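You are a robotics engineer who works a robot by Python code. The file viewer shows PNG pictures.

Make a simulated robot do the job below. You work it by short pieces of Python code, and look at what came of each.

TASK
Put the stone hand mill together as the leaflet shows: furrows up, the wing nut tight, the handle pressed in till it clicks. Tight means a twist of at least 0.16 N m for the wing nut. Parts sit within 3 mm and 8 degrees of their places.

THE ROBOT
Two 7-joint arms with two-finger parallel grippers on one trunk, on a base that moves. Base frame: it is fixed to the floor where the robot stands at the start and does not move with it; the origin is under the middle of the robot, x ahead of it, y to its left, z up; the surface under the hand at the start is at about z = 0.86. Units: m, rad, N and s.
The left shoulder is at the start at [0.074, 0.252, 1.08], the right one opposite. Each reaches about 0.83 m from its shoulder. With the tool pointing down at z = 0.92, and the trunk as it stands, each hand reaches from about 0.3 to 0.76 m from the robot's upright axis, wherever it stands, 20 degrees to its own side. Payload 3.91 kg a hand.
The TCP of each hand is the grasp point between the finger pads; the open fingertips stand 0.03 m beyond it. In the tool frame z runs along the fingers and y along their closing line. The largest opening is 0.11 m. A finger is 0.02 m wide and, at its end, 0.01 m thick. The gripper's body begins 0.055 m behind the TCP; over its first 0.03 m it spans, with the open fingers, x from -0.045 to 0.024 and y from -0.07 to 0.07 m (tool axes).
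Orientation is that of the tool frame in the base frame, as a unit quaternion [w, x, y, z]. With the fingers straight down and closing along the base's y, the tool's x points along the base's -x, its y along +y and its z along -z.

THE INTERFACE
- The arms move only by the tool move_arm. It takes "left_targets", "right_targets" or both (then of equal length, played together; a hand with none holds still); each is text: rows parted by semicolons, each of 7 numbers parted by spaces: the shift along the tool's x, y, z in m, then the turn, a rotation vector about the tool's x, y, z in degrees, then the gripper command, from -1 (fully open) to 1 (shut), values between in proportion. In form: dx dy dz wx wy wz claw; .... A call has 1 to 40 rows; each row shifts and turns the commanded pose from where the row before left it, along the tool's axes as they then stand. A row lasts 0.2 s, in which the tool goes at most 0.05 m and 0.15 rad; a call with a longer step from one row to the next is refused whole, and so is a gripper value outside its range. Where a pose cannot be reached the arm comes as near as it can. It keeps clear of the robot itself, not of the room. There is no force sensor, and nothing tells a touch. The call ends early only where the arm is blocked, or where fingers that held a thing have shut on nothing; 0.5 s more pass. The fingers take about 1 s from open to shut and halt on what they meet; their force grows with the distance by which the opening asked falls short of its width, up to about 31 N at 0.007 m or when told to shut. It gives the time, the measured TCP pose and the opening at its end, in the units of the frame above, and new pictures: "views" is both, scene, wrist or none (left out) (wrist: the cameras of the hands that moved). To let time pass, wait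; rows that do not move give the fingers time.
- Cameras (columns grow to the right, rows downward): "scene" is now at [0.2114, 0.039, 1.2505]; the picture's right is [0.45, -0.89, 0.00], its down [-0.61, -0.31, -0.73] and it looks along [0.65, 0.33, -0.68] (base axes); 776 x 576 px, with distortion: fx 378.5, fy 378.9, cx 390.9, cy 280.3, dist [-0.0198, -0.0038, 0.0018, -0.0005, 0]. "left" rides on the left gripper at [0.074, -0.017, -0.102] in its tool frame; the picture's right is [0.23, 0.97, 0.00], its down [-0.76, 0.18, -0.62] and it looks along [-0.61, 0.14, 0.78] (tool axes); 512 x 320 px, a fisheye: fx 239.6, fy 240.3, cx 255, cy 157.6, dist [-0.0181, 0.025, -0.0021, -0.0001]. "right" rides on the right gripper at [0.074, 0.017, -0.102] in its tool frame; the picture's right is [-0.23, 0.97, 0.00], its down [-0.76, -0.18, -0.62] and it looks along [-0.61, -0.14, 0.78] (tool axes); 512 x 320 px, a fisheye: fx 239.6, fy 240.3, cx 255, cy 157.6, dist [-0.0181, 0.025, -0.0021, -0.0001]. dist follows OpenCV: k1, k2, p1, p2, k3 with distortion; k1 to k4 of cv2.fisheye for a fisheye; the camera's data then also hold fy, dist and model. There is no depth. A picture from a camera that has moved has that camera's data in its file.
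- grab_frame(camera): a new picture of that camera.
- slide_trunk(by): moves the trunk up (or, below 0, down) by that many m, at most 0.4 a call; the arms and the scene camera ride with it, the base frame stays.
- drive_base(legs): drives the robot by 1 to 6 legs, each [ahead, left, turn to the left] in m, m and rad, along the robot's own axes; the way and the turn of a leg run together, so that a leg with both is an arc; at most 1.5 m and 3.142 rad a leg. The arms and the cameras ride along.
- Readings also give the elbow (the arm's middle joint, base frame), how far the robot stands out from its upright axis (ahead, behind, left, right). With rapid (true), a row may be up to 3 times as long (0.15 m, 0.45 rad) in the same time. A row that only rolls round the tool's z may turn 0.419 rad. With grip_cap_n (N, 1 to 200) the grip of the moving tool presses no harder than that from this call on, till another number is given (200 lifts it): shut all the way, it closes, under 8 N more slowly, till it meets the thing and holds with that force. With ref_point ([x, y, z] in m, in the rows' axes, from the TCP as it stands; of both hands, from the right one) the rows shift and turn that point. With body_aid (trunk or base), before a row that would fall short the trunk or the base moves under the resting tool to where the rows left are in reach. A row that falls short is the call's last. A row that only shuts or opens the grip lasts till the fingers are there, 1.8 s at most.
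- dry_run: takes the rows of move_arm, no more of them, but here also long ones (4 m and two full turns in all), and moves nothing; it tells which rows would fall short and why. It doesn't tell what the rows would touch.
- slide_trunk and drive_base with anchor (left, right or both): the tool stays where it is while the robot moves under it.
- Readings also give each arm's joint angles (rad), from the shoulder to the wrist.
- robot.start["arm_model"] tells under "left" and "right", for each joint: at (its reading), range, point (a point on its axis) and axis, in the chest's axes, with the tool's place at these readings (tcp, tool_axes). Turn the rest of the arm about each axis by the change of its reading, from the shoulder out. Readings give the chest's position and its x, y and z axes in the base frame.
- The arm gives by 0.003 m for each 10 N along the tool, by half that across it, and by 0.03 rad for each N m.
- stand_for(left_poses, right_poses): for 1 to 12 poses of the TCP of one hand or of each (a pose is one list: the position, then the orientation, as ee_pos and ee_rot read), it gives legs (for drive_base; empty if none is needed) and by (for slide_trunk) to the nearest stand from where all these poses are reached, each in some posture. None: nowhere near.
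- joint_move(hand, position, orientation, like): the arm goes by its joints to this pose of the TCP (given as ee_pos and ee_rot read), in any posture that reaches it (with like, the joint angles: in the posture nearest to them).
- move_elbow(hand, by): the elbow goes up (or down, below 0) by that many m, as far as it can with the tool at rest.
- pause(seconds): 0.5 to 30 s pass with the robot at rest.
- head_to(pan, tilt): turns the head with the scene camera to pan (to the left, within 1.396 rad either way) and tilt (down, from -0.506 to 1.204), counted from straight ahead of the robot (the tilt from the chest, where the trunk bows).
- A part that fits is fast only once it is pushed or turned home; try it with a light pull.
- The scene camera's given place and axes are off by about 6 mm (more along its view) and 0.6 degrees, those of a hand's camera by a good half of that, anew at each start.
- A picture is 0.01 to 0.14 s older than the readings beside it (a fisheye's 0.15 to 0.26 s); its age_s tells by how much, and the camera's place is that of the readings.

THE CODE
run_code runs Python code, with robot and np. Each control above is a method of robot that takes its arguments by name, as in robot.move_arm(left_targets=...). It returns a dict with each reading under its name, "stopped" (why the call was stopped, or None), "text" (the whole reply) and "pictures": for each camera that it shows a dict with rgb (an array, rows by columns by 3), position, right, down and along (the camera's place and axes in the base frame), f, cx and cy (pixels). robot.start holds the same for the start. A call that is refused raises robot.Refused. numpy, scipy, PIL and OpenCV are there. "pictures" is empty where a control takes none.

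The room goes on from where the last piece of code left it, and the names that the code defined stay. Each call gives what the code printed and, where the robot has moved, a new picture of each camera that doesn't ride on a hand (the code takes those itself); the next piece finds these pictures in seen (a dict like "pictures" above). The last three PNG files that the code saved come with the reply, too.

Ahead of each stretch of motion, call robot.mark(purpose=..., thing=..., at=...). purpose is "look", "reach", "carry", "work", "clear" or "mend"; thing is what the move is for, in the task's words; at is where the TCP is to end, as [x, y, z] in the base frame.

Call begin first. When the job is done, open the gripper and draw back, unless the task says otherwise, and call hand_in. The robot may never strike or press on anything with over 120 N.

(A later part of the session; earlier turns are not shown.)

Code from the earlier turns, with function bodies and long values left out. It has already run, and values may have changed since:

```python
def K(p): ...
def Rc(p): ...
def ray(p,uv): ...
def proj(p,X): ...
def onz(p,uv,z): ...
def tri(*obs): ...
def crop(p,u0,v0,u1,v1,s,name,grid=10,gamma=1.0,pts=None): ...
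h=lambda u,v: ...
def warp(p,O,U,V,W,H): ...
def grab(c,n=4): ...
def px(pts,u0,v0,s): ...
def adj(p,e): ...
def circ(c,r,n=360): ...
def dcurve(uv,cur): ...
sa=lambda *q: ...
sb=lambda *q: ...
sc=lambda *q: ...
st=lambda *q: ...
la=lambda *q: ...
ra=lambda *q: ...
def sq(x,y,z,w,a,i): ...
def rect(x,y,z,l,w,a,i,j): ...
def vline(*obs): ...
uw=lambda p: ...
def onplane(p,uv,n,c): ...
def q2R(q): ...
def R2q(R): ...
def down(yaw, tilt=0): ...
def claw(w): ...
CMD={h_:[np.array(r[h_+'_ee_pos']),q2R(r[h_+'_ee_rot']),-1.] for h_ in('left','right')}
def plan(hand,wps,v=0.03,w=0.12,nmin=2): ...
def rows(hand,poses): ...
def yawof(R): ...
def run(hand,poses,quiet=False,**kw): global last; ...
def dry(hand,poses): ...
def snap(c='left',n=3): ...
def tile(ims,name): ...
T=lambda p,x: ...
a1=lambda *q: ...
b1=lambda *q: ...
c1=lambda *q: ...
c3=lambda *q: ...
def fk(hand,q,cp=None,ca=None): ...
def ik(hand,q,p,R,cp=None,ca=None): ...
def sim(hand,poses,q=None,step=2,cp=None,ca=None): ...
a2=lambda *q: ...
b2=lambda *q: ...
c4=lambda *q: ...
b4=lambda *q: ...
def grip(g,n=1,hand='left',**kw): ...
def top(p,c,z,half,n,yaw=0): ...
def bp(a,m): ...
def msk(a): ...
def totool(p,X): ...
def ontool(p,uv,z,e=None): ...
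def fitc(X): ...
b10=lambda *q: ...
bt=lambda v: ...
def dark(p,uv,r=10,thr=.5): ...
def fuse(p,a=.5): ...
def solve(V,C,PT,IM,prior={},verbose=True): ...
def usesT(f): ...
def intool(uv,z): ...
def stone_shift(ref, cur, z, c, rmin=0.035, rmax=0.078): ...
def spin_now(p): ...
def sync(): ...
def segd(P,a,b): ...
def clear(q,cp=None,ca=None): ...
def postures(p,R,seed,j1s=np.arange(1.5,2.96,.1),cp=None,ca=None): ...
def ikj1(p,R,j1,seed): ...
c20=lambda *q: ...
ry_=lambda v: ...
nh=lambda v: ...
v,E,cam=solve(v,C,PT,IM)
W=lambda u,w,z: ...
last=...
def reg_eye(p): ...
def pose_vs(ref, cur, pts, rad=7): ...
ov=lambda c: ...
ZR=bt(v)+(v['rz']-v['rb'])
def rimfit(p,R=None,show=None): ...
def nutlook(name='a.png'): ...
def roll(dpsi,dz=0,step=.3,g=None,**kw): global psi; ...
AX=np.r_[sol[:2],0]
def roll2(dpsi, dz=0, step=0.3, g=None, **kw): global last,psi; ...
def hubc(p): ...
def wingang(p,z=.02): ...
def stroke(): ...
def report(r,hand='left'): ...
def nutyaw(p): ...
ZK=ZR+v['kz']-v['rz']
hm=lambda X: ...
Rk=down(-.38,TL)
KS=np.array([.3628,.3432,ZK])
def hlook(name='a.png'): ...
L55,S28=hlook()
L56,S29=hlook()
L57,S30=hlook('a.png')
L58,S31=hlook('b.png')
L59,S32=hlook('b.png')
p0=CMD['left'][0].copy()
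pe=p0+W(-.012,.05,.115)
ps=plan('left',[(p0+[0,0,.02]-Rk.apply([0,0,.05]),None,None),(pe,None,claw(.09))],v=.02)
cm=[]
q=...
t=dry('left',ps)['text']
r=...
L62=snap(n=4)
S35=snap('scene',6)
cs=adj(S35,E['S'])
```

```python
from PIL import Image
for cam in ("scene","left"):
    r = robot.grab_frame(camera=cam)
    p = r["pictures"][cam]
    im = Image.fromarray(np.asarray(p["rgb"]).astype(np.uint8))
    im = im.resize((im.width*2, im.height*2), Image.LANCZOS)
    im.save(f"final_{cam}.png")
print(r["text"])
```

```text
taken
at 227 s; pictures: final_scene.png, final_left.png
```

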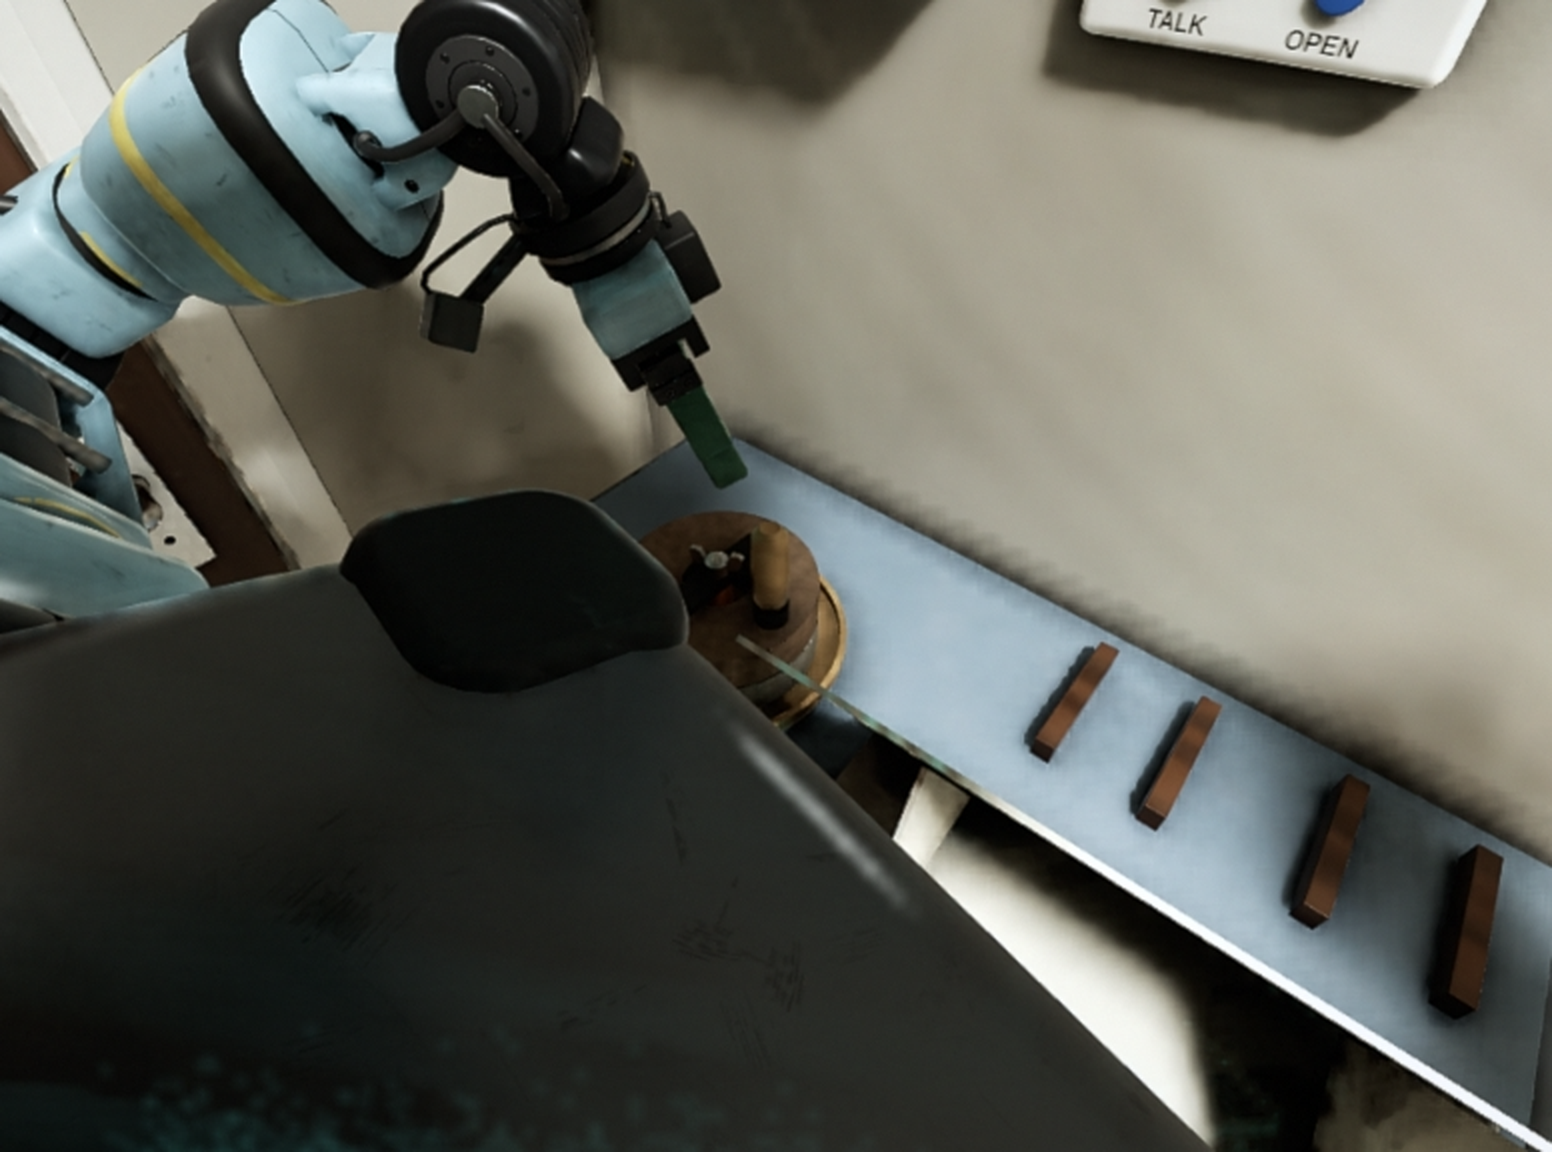

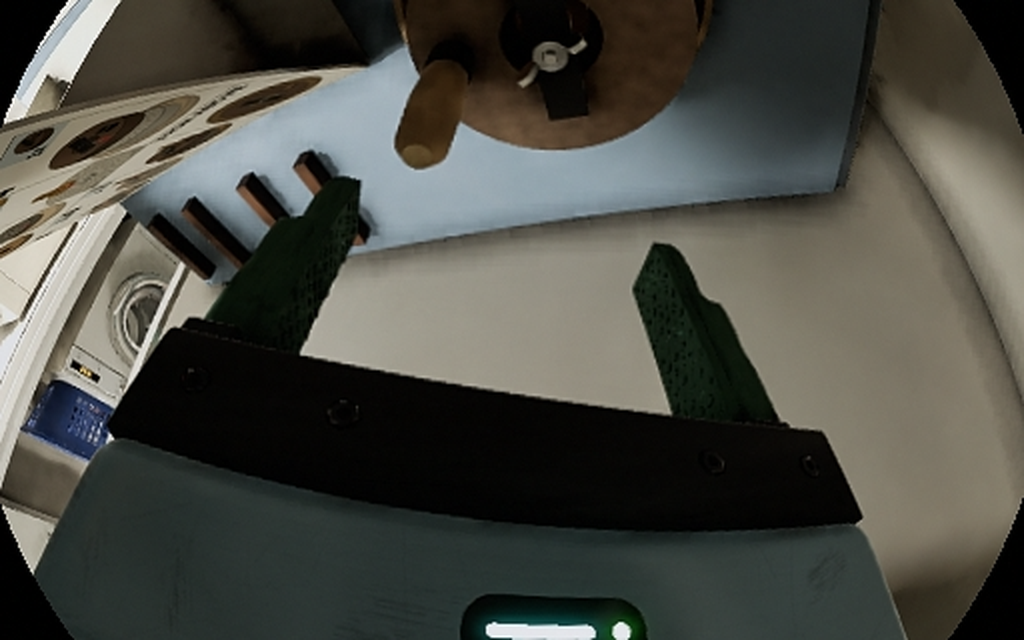

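Request:
hand_in()

```text
Handed in.
```

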